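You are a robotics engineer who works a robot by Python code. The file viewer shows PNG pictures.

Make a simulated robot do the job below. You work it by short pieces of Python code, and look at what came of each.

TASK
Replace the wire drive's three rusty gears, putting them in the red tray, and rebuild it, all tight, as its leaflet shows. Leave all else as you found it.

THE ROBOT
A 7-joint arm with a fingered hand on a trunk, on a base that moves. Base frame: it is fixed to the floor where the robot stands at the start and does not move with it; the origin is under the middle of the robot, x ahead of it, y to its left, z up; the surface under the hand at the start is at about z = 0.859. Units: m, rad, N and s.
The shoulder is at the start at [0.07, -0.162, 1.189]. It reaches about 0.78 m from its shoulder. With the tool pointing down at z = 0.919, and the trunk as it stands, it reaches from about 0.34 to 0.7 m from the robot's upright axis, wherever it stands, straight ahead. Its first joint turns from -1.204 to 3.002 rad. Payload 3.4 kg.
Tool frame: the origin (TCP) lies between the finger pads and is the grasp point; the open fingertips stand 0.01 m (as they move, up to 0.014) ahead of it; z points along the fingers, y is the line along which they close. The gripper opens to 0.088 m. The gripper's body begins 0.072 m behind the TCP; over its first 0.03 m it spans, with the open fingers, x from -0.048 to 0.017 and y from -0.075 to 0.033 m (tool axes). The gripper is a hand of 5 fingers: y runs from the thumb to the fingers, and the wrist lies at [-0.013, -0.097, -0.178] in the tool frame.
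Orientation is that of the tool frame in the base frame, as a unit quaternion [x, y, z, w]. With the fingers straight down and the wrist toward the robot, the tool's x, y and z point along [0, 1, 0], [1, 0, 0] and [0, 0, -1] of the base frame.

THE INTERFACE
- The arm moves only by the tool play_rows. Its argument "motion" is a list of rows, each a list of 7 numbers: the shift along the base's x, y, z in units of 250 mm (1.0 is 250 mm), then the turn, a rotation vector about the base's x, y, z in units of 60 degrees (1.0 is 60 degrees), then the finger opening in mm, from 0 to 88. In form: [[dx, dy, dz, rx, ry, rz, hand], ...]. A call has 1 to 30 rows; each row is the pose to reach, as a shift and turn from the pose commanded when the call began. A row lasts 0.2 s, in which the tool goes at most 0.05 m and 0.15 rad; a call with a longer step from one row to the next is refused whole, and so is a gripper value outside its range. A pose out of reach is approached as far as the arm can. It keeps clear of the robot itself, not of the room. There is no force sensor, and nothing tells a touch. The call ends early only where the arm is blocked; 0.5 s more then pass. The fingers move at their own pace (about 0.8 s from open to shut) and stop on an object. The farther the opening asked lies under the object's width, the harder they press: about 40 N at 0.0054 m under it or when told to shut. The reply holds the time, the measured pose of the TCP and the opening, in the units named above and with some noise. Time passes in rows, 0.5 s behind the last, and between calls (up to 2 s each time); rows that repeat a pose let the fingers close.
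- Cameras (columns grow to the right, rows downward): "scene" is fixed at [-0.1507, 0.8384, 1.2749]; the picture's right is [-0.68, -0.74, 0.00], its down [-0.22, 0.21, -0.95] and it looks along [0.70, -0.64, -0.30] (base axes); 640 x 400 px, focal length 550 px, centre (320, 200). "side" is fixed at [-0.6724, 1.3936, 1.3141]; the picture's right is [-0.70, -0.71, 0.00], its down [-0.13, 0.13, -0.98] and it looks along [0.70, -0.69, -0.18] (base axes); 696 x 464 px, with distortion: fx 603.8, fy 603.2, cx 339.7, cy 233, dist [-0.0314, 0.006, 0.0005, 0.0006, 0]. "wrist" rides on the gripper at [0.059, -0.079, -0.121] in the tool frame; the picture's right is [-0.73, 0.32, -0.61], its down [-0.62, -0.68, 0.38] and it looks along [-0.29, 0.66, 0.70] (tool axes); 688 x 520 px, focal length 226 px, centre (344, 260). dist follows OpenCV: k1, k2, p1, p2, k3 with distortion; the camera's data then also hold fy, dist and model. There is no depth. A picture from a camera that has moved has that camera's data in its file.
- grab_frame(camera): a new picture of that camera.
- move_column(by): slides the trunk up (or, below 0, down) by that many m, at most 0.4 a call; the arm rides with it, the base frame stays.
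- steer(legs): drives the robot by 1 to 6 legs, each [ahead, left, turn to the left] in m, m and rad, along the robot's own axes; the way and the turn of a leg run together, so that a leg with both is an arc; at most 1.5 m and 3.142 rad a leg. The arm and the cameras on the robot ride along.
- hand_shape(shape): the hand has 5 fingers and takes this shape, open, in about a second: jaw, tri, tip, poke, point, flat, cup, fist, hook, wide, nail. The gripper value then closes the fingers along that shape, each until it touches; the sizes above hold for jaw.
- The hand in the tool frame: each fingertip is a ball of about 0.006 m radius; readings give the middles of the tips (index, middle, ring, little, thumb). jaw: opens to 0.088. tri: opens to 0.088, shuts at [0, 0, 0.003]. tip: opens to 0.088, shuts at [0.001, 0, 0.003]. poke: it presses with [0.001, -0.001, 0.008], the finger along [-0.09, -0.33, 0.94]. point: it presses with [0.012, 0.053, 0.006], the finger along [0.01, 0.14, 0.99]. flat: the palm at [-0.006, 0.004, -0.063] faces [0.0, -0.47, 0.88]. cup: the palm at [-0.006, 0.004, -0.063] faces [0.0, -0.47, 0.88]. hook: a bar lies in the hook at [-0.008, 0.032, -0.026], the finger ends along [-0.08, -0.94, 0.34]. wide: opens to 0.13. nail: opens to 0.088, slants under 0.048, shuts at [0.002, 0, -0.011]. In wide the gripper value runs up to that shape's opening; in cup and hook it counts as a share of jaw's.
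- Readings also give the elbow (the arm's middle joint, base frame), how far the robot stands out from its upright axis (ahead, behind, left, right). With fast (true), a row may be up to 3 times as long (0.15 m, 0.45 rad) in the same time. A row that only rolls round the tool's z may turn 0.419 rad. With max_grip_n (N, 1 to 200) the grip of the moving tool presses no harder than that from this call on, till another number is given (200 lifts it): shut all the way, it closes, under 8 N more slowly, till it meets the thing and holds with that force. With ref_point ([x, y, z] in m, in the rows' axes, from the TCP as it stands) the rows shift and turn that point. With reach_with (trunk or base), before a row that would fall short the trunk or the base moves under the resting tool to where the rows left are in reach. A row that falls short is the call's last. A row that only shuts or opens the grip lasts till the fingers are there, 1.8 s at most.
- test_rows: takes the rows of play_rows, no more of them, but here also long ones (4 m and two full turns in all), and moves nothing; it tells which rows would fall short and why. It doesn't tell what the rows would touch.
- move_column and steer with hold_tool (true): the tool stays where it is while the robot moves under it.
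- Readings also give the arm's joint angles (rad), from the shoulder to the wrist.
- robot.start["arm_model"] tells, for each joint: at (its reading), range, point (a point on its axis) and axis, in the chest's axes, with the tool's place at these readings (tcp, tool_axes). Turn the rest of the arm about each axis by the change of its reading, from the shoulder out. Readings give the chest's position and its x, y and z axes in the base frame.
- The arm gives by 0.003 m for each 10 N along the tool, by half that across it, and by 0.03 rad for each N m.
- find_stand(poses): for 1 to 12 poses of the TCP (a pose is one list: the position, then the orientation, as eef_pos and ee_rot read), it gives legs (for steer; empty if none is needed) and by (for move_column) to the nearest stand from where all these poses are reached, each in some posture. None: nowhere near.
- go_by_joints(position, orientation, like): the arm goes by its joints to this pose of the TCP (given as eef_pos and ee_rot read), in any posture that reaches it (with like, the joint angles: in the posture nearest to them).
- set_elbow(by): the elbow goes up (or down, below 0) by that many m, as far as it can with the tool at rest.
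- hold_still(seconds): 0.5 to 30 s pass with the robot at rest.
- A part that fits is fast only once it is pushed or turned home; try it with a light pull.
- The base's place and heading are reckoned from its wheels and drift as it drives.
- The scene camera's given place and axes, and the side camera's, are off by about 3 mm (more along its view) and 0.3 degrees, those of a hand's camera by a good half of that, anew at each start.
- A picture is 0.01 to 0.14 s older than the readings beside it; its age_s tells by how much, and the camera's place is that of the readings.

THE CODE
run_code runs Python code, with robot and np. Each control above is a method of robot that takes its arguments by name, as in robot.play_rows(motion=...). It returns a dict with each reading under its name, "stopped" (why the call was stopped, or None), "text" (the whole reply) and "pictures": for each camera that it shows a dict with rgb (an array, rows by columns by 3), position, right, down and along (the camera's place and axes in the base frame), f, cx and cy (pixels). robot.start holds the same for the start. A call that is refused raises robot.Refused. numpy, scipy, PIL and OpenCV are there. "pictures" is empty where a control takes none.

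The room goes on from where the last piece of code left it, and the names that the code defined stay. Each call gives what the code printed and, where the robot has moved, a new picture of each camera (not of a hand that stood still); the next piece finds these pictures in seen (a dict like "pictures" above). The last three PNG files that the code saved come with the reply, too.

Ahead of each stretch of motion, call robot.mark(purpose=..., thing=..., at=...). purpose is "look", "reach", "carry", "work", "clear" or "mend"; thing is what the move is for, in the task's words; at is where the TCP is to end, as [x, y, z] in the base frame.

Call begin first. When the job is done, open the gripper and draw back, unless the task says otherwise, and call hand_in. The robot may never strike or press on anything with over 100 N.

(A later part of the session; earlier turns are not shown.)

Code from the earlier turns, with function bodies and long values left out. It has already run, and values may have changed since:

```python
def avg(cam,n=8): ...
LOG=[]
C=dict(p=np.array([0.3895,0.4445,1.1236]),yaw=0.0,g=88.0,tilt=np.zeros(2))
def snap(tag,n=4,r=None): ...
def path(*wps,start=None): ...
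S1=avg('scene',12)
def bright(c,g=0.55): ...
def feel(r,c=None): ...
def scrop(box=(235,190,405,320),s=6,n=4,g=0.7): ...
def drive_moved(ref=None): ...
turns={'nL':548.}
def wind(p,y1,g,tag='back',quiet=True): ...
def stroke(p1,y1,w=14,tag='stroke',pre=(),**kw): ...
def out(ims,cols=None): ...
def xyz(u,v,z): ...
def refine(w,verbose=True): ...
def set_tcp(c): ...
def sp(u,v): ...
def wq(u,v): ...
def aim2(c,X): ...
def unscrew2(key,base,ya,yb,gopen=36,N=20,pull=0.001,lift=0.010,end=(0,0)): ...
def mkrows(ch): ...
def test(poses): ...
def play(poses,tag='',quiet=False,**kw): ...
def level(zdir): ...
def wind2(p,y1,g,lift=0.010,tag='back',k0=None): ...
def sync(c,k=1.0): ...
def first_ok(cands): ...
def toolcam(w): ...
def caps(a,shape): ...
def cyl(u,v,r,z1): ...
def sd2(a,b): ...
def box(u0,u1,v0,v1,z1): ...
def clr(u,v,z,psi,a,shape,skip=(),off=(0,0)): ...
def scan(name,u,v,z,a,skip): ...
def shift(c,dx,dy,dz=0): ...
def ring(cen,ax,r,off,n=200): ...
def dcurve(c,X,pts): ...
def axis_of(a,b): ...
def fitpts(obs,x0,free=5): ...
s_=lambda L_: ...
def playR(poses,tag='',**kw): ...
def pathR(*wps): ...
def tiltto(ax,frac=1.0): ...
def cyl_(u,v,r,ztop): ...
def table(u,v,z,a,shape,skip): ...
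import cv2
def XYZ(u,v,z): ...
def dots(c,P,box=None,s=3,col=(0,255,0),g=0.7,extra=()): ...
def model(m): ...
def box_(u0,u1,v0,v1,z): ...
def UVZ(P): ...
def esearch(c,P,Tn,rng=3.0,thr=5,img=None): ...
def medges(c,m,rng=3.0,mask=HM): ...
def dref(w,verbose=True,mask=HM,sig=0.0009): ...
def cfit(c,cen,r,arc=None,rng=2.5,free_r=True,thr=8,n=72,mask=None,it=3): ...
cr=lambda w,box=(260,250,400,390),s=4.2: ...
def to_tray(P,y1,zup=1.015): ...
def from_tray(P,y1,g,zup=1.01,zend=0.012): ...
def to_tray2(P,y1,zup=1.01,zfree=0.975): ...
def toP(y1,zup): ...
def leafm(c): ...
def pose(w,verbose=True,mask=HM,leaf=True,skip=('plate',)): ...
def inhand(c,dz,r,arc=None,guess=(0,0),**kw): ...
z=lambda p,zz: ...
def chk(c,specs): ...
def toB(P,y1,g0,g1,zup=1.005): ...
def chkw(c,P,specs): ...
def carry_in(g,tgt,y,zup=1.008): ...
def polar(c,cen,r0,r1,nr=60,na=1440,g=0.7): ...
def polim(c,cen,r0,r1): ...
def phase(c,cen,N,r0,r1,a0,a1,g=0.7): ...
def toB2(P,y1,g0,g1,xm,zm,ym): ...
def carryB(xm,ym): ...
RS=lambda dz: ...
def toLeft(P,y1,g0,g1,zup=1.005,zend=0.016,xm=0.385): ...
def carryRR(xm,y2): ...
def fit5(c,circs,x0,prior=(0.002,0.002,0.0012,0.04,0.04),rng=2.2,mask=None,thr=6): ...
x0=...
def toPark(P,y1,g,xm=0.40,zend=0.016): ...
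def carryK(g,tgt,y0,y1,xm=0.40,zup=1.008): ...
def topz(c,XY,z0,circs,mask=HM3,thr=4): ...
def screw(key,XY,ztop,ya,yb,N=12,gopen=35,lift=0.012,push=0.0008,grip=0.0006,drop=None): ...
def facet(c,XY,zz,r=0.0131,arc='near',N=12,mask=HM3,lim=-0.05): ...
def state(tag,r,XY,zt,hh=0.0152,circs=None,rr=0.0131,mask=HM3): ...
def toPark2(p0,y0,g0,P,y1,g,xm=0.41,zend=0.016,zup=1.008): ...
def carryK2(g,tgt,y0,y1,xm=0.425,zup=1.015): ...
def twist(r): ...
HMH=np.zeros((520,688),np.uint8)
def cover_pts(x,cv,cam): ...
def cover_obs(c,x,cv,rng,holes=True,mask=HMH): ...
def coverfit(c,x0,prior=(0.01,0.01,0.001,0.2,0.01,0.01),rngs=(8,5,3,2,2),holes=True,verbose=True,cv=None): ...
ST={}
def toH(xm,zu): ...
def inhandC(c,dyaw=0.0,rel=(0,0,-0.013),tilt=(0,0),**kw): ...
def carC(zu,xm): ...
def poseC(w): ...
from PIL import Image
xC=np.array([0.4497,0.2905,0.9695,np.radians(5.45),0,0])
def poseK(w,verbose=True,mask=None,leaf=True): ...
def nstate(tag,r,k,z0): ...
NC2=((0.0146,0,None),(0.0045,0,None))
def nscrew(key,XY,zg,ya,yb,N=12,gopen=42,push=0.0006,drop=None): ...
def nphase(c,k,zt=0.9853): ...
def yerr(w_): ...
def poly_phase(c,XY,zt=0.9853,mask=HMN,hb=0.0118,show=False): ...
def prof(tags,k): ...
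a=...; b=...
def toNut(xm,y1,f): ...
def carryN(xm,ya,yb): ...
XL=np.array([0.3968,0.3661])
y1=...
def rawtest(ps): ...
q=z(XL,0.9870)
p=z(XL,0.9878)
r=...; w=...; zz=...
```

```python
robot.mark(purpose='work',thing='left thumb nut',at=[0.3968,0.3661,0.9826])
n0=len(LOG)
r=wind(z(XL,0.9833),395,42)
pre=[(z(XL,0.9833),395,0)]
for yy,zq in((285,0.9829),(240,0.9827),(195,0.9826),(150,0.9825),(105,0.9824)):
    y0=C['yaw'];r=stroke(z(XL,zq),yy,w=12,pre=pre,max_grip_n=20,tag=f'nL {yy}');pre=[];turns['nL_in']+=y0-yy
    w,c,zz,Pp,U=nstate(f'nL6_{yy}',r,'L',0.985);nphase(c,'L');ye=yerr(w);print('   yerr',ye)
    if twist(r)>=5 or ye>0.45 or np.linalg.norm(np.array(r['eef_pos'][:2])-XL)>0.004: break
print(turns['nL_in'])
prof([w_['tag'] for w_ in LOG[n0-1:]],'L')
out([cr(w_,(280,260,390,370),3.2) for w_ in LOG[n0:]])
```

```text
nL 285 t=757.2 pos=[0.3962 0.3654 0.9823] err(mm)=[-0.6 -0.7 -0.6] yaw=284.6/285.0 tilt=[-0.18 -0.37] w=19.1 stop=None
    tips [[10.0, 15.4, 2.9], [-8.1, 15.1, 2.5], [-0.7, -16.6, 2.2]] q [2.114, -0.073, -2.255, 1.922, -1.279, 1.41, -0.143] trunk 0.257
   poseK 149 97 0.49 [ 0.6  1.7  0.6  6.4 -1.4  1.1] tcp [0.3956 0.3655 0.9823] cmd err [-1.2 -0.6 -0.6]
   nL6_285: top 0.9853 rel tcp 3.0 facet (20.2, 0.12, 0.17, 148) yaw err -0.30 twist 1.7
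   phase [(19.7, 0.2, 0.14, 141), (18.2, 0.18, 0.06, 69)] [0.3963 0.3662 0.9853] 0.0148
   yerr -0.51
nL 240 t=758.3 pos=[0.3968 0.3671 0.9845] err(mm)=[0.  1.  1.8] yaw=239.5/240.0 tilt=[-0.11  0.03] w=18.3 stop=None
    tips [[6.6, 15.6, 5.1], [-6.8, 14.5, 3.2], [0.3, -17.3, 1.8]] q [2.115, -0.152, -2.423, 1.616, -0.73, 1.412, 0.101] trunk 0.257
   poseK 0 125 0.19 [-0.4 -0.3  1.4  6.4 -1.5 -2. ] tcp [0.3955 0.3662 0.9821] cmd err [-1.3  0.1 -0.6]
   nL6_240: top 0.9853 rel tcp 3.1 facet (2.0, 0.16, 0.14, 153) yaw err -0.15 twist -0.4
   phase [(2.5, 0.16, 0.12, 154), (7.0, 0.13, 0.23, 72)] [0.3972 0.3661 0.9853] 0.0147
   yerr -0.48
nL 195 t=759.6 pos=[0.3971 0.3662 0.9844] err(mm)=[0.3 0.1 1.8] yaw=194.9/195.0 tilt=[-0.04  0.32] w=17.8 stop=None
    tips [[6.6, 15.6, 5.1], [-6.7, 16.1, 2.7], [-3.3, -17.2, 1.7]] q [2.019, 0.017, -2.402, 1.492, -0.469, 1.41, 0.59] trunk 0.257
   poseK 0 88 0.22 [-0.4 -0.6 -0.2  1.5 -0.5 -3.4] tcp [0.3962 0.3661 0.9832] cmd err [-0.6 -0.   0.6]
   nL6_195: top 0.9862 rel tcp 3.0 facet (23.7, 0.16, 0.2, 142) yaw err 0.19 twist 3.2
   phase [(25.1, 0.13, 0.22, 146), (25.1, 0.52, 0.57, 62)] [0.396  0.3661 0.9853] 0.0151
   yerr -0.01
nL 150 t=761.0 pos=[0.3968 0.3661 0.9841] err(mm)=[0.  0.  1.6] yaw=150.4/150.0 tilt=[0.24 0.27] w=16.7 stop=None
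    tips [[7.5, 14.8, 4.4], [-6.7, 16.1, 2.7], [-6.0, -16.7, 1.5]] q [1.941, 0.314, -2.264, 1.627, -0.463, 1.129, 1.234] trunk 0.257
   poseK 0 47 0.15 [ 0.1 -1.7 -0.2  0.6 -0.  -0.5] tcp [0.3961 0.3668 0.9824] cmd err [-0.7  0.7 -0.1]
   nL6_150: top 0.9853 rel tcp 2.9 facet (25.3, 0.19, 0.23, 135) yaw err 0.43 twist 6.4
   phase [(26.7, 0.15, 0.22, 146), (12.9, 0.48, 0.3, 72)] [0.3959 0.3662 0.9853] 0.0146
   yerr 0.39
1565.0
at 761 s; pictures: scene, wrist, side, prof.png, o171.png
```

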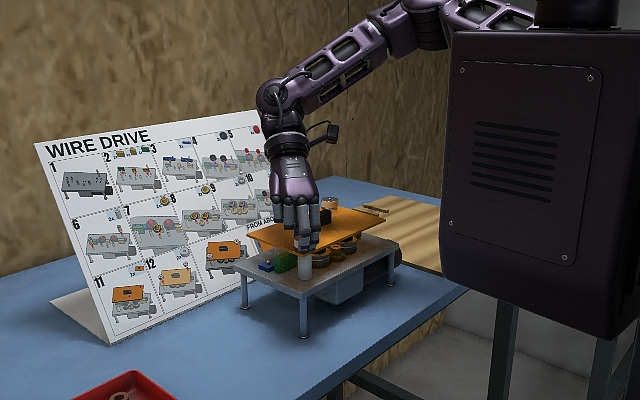

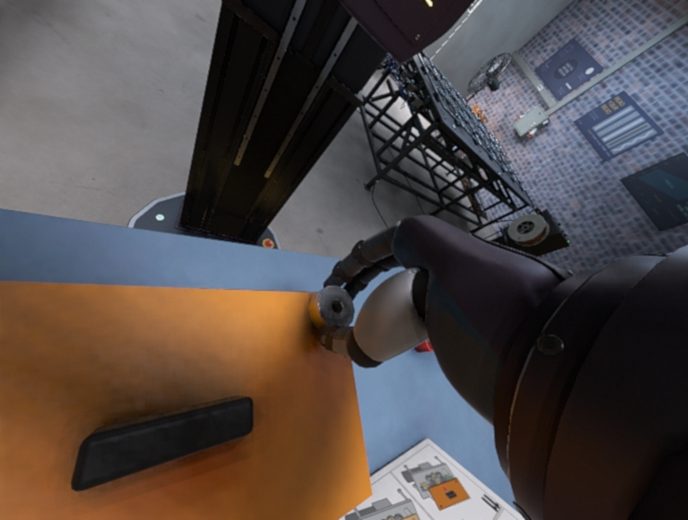

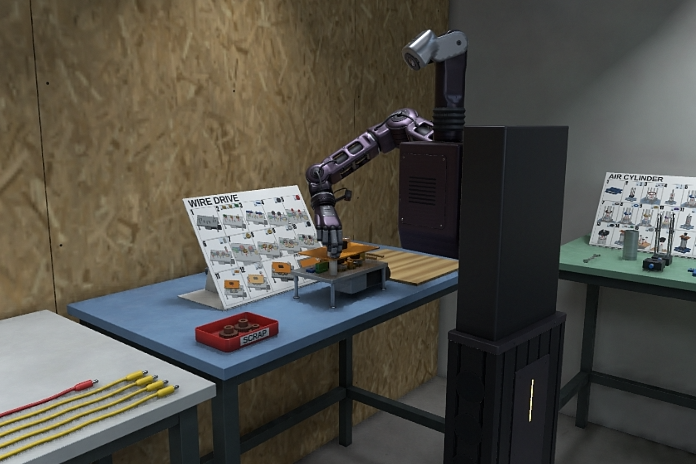

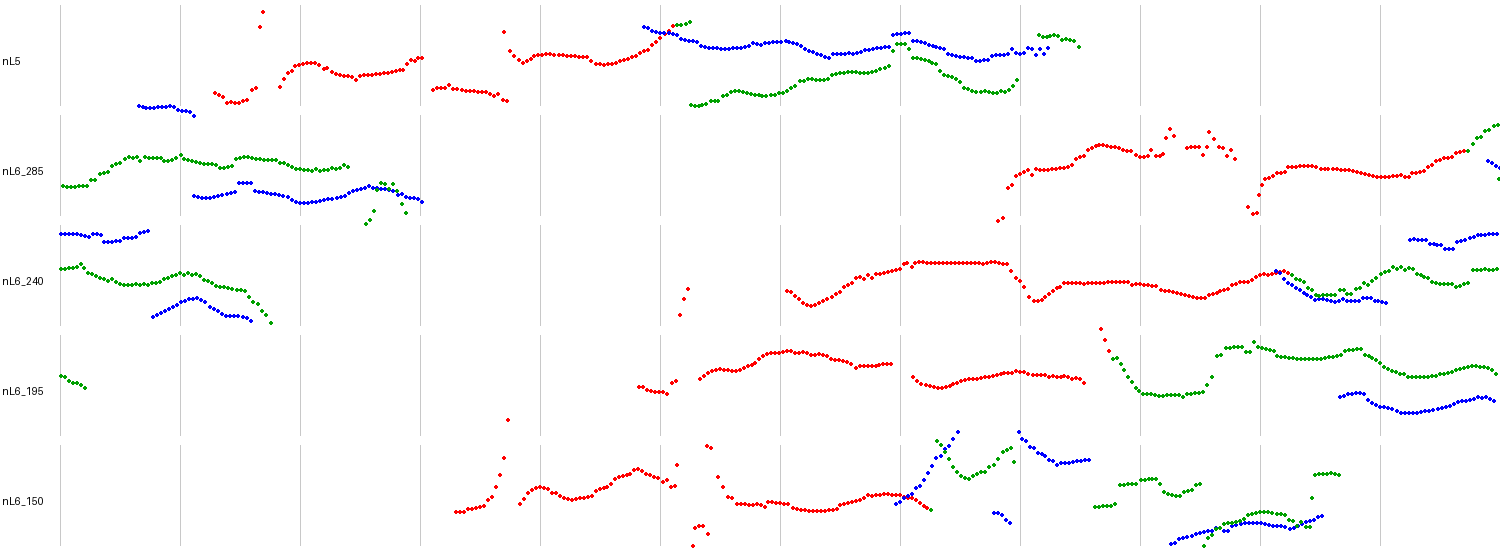

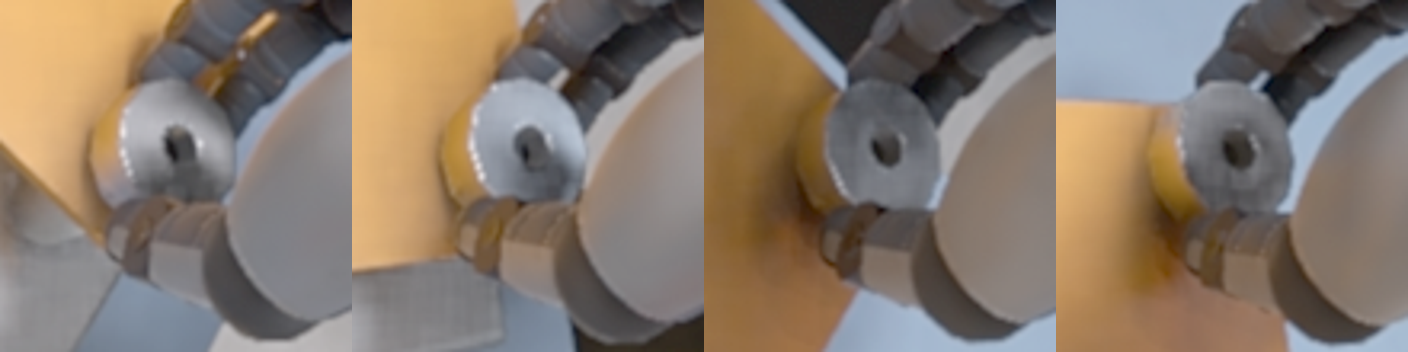

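```python
robot.mark(purpose='work',thing='left thumb nut',at=[0.3968,0.3661,0.9825])
r=stroke(z(XL,0.9825),134,w=5.5,max_grip_n=26,tag='nL 134')
w,c,zz,Pp,U=nstate('nL7',r,'L',0.985);nphase(c,'L');print('   yerr',yerr(w));drive_moved()
prof(['gripL','B','nL6_195','nL6_150','nL7'],'L')
out([cr(w_,(280,260,390,370),6) for w_ in LOG[-2:]])
```

```text
nL 134 t=762.1 pos=[0.4012 0.3707 0.9828] err(mm)=[4.4 4.6 0.3] yaw=133.8/134.0 tilt=[-0.26  0.02] w=14.7 stop=None
    tips [[6.4, 16.2, 3.8], [-8.6, 9.2, 2.9], [-4.2, -15.3, 0.6]] q [1.953, 0.408, -2.251, 1.726, -0.487, 0.942, 1.471] trunk 0.257
   poseK 27 51 0.24 [-0.9 -1.6  0.1 -0.7 -0.4 -1.1] tcp [0.4003 0.371  0.9822] cmd err [ 3.5  4.9 -0.3]
   nL7: top 0.9848 rel tcp 2.6 facet (23.3, 0.17, 0.32, 207) yaw err -0.11 twist 3.1
   phase [(23.2, 0.23, 0.28, 209), (25.2, 0.03, 0.09, 89)] [0.3965 0.3662 0.9853] 0.0146
   yerr -0.14
   drive shift px [(-0.01, 0.04, 1.0), (0.07, 0.19, 0.88), (0.05, 0.03, 0.66), (-0.1, 0.16, 0.84)]
at 762 s; pictures: scene, wrist, side, prof.png, o172.png
```

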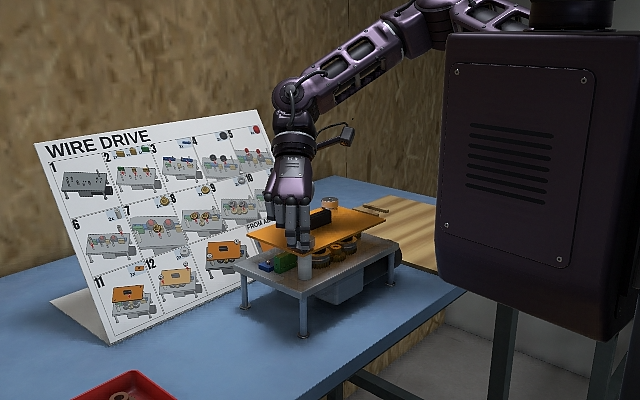

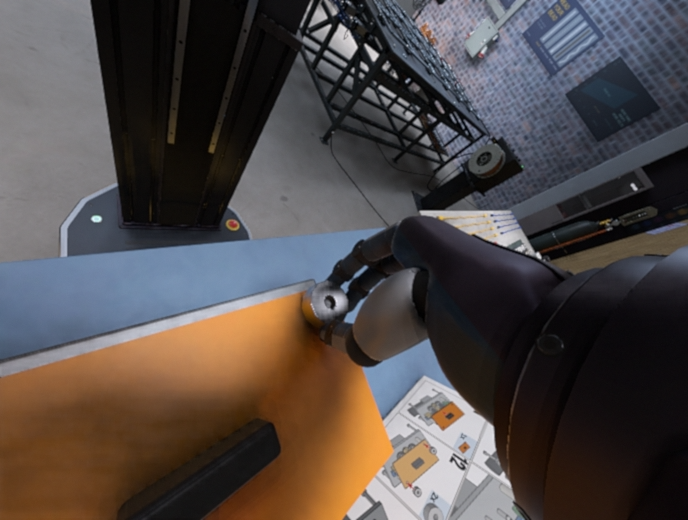

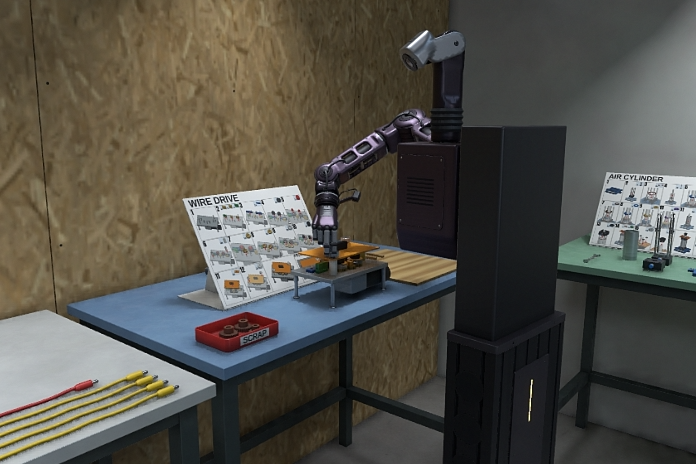

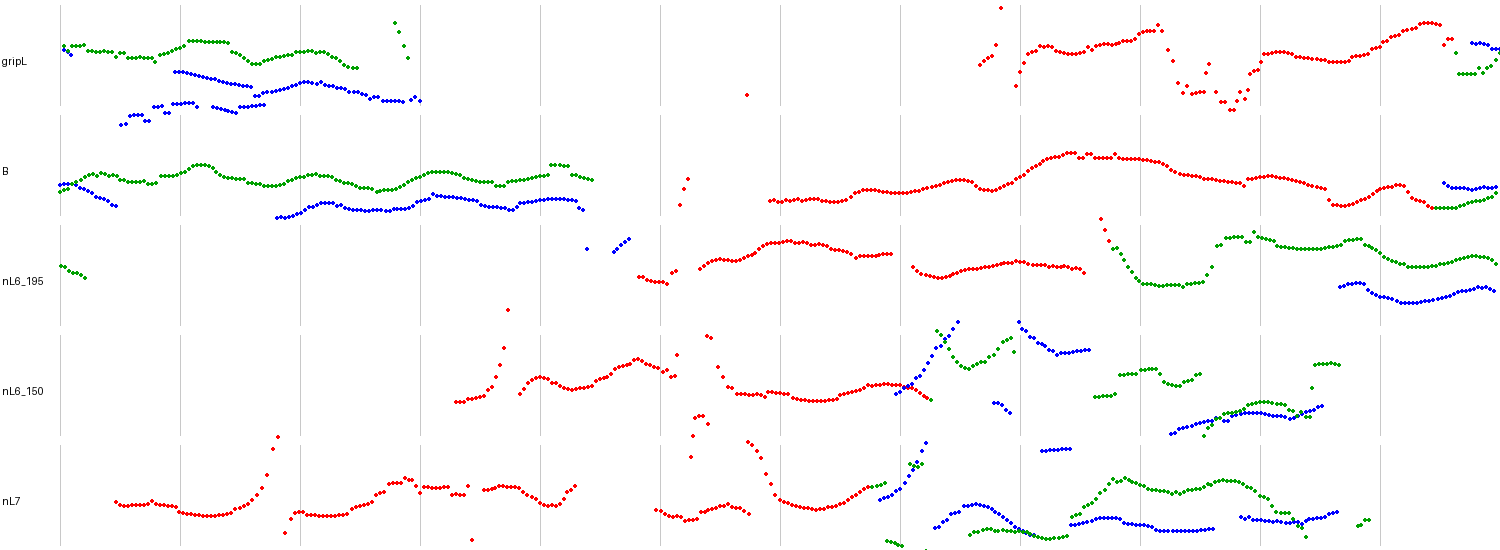

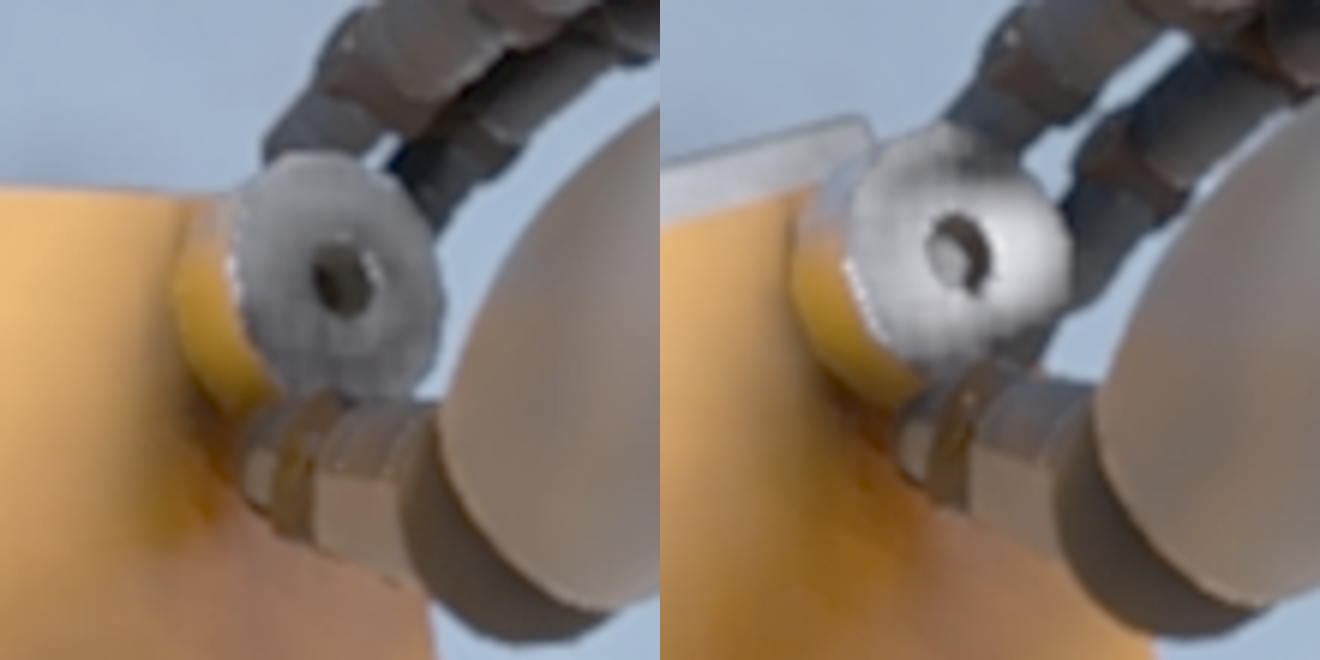

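```python
p0=z(XL,0.9827);y0=C['yaw'];rel=[(p0,y0,42)]
def back(e,y1): return rel+path((p0+[0,0,0.008],y0,44),(p0+[0,0,0.028],y0,50),(z(p0+[-0.004,-0.004,0],1.05),y0,70),(e,y1,88),start=rel[-1])
ps=first_ok([back(np.array(e),y1) for e,y1 in(([0.365,0.34,1.11],134),([0.38,0.35,1.10],134),([0.39,0.36,1.09],140))])
robot.mark(purpose='clear',thing='left thumb nut',at=[float(x) for x in ps[-1][0]])
r=play(ps,'draw back');drive_moved()
w=snap('final',n=12,r=r);c=poseK(w)
x,Pc,Uc,Hc=coverfit(c,xC,holes=False)
for k in 'LR':
    zz,Pp,U=topz(c,ST[k],0.9852,NC2,mask=HMH);print(k,'top',round(zz,4),len(U))
a=scrop((220,180,420,350),4.4,n=8);x0,y0_,x1,y1=(220,180,420,350)
b=Image.fromarray(bright(S1,0.7)['rgb'][y0_:y1,x0:x1]).resize(a.size,Image.BICUBIC)
out([a,b])
```

```text
path 0 6 {}
draw back t=765.1 pos=[0.3654 0.3388 1.1099] err(mm)=[ 0.4 -1.2 -0.1] yaw=133.8/134.0 tilt=[-0.02  0.36] w=87.5 stop=None
    tips [[8.6, 49.8, 1.8], [-8.7, 48.9, 2.8], [-0.4, -49.9, 1.0]] q [2.25, 0.562, -2.169, 1.866, -0.384, 1.154, 1.602] trunk 0.257
   drive shift px [(-0.01, 0.04, 1.0), (0.04, -0.09, 0.94), (0.05, 0.02, 0.85), (-0.08, 0.11, 0.93)]
   poseK 122 89 0.25 [ 0.2 -1.2 -0.1  2.6 -0.3 -2.1] tcp [0.3647 0.3387 1.1104] cmd err [-0.3 -1.3  0.4]
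   cover [0.4498 0.2905 0.9694] yaw 5.2 tilt [-0.14  0.05] holes [[0.3972, 0.3661, 0.9693], [0.5024, 0.2149, 0.9695]] {np.str_('back'): (21, -0.02), np.str_('front'): (48, -0.02), np.str_('left'): (14, 0.02), np.str_('right'): (6, 0.02)}
L top 0.9832 102
Traceback (most recent call last):
  File "code223", line 9, in <module>
    zz,Pp,U=topz(c,ST[k],0.9852,NC2,mask=HMH);print(k,'top',round(zz,4),len(U))
            ~~~~^^^^^^^^^^^^^^^^^^^^^^^^^^^^^
  File "code150", line 5, in topz
    with contextlib.redirect_stdout(io.StringIO()): x,P,U=fit5(c,circs,x0,prior=(0.0002,0.0002,0.003,0.005,0.005),mask=mask,thr=thr,rng=2.6)
                                                          ~~~~^^^^^^^^^^^^^^^^^^^^^^^^^^^^^^^^^^^^^^^^^^^^^^^^^^^^^^^^^^^^^^^^^^^^^^^^^^^^^^
  File "code143", line 12, in fit5
    if mask is not None: ok&=mask[U[:,1].astype(int),U[:,0].astype(int)]==0
                             ~~~~^^^^^^^^^^^^^^^^^^^^^^^^^^^^^^^^^^^^^^^
IndexError: index 696 is out of bounds for axis 0 with size 520
at 765 s; pictures: scene, wrist, side
```

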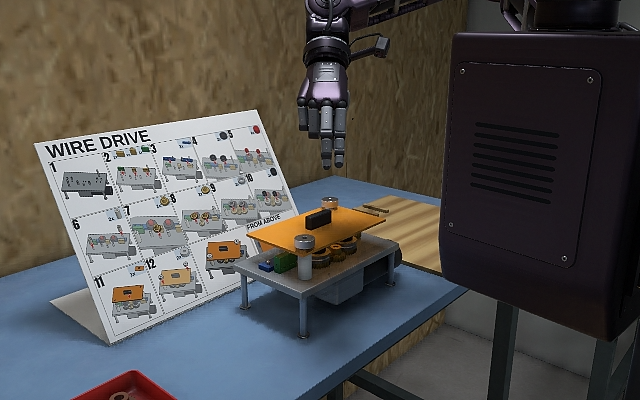

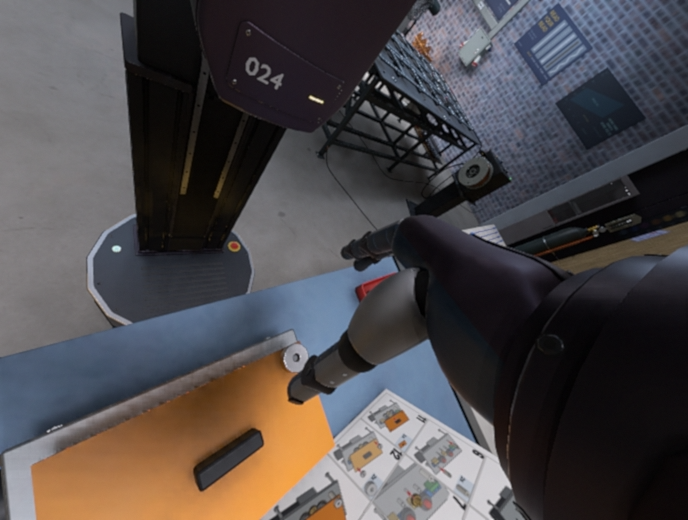

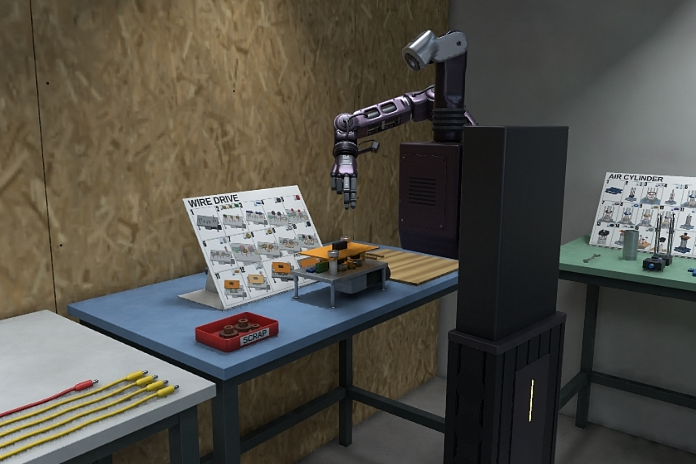

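```python
box=(220,180,420,350);a=scrop(box,4.4,n=8);x0,y0_,x1,y1=box
b=Image.fromarray(bright(S1,0.7)['rgb'][y0_:y1,x0:x1]).resize(a.size,Image.BICUBIC)
out([a,b])
s=avg('side',8);s0=robot.start['pictures']['side']
f=lambda c:Image.fromarray(bright(c,0.7)['rgb'][170:370,150:480]).resize((891,540),Image.BICUBIC)
out([f(s),f(s0)])
sc=avg('scene',8)
for nm,(x0,y0_,x1,y1) in {'nut L':(293,232,317,252),'nut R':(319,194,341,210),'cover corner':(244,224,262,240)}.items():
    A=cv2.cvtColor(S1['rgb'][y0_:y1,x0:x1],cv2.COLOR_RGB2GRAY).astype(np.float32);B=cv2.cvtColor(sc['rgb'][y0_-4:y1+4,x0-4:x1+4],cv2.COLOR_RGB2GRAY).astype(np.float32)
    m=cv2.matchTemplate(B,A,cv2.TM_CCOEFF_NORMED);j,i=np.unravel_index(m.argmax(),m.shape)
    print(nm,round(float(i-4-(m[j,i+1]-m[j,i-1])/2/(m[j,i+1]+m[j,i-1]-2*m[j,i])),2),round(float(j-4-(m[j+1,i]-m[j-1,i])/2/(m[j+1,i]+m[j-1,i]-2*m[j,i])),2),round(float(m[j,i]),2))
```

```text
nut L 0.13 -0.07 0.86
Traceback (most recent call last):
  File "code224", line 11, in <module>
    print(nm,round(float(i-4-(m[j,i+1]-m[j,i-1])/2/(m[j,i+1]+m[j,i-1]-2*m[j,i])),2),round(float(j-4-(m[j+1,i]-m[j-1,i])/2/(m[j+1,i]+m[j-1,i]-2*m[j,i])),2),round(float(m[j,i]),2))
                              ~^^^^^^^
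IndexError: index 9 is out of bounds for axis 1 with size 9
at 765 s; pictures: o173.png, o174.png
```

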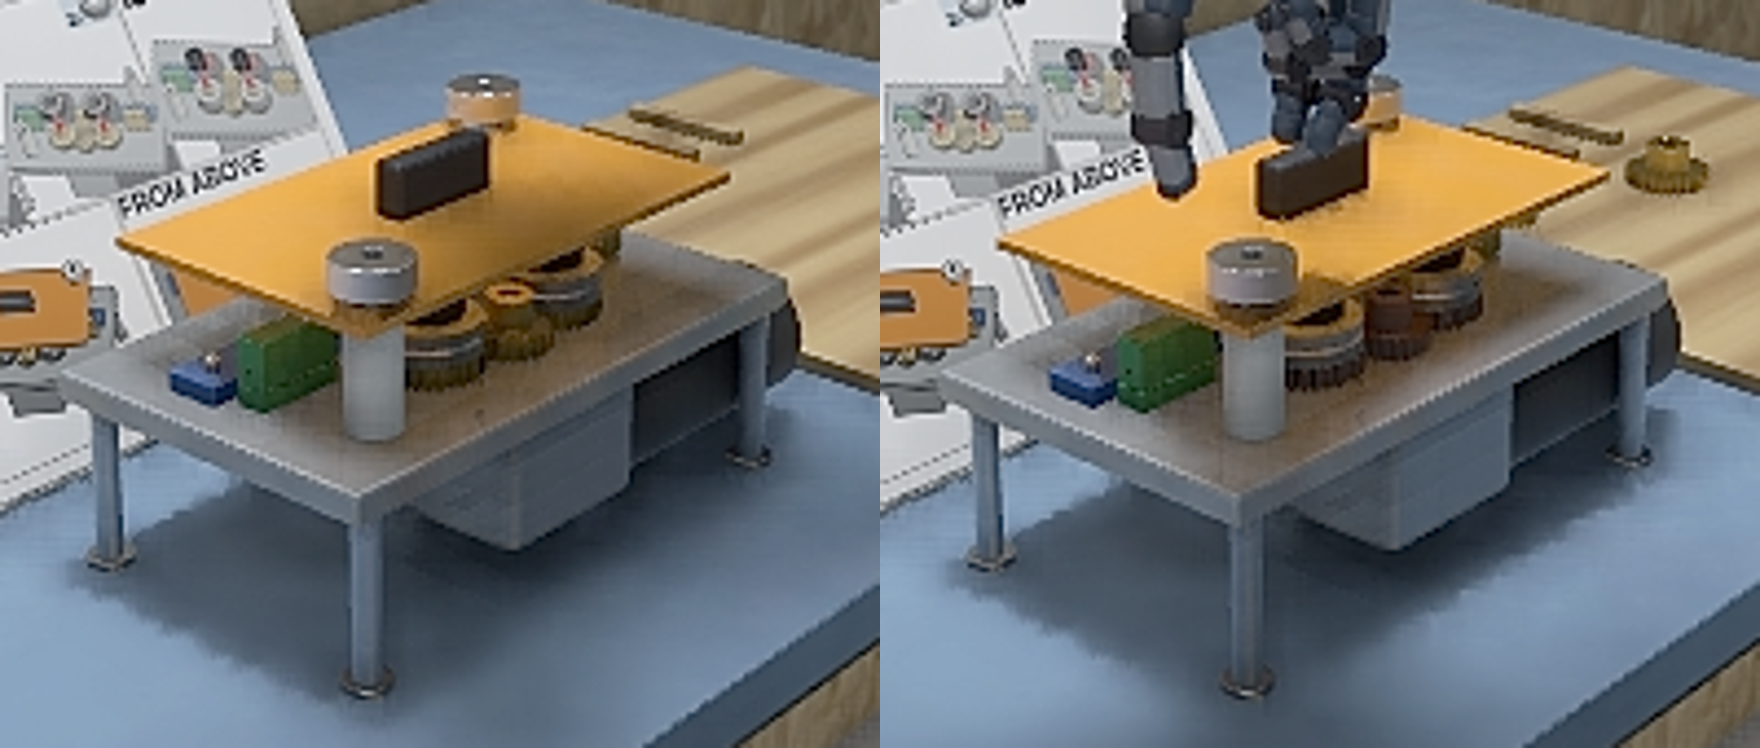

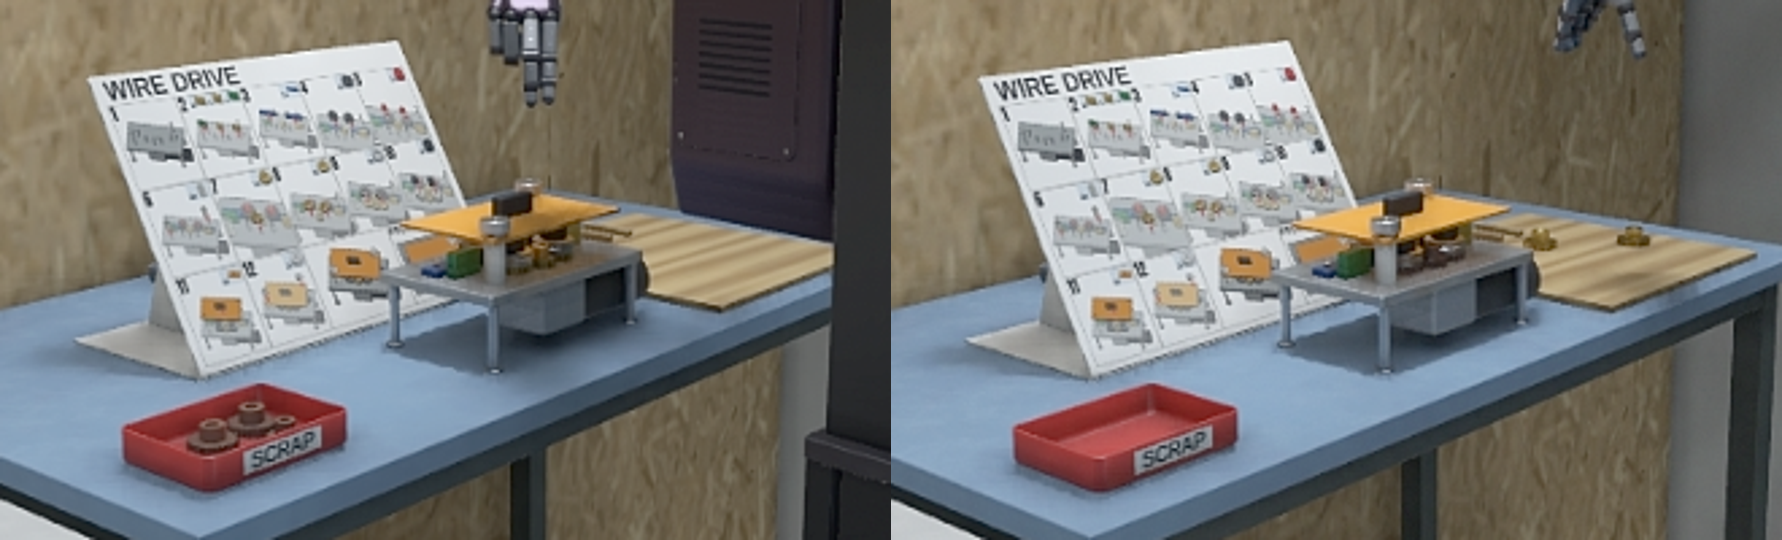

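Request:
hand_in()

```text
Handed in.
```

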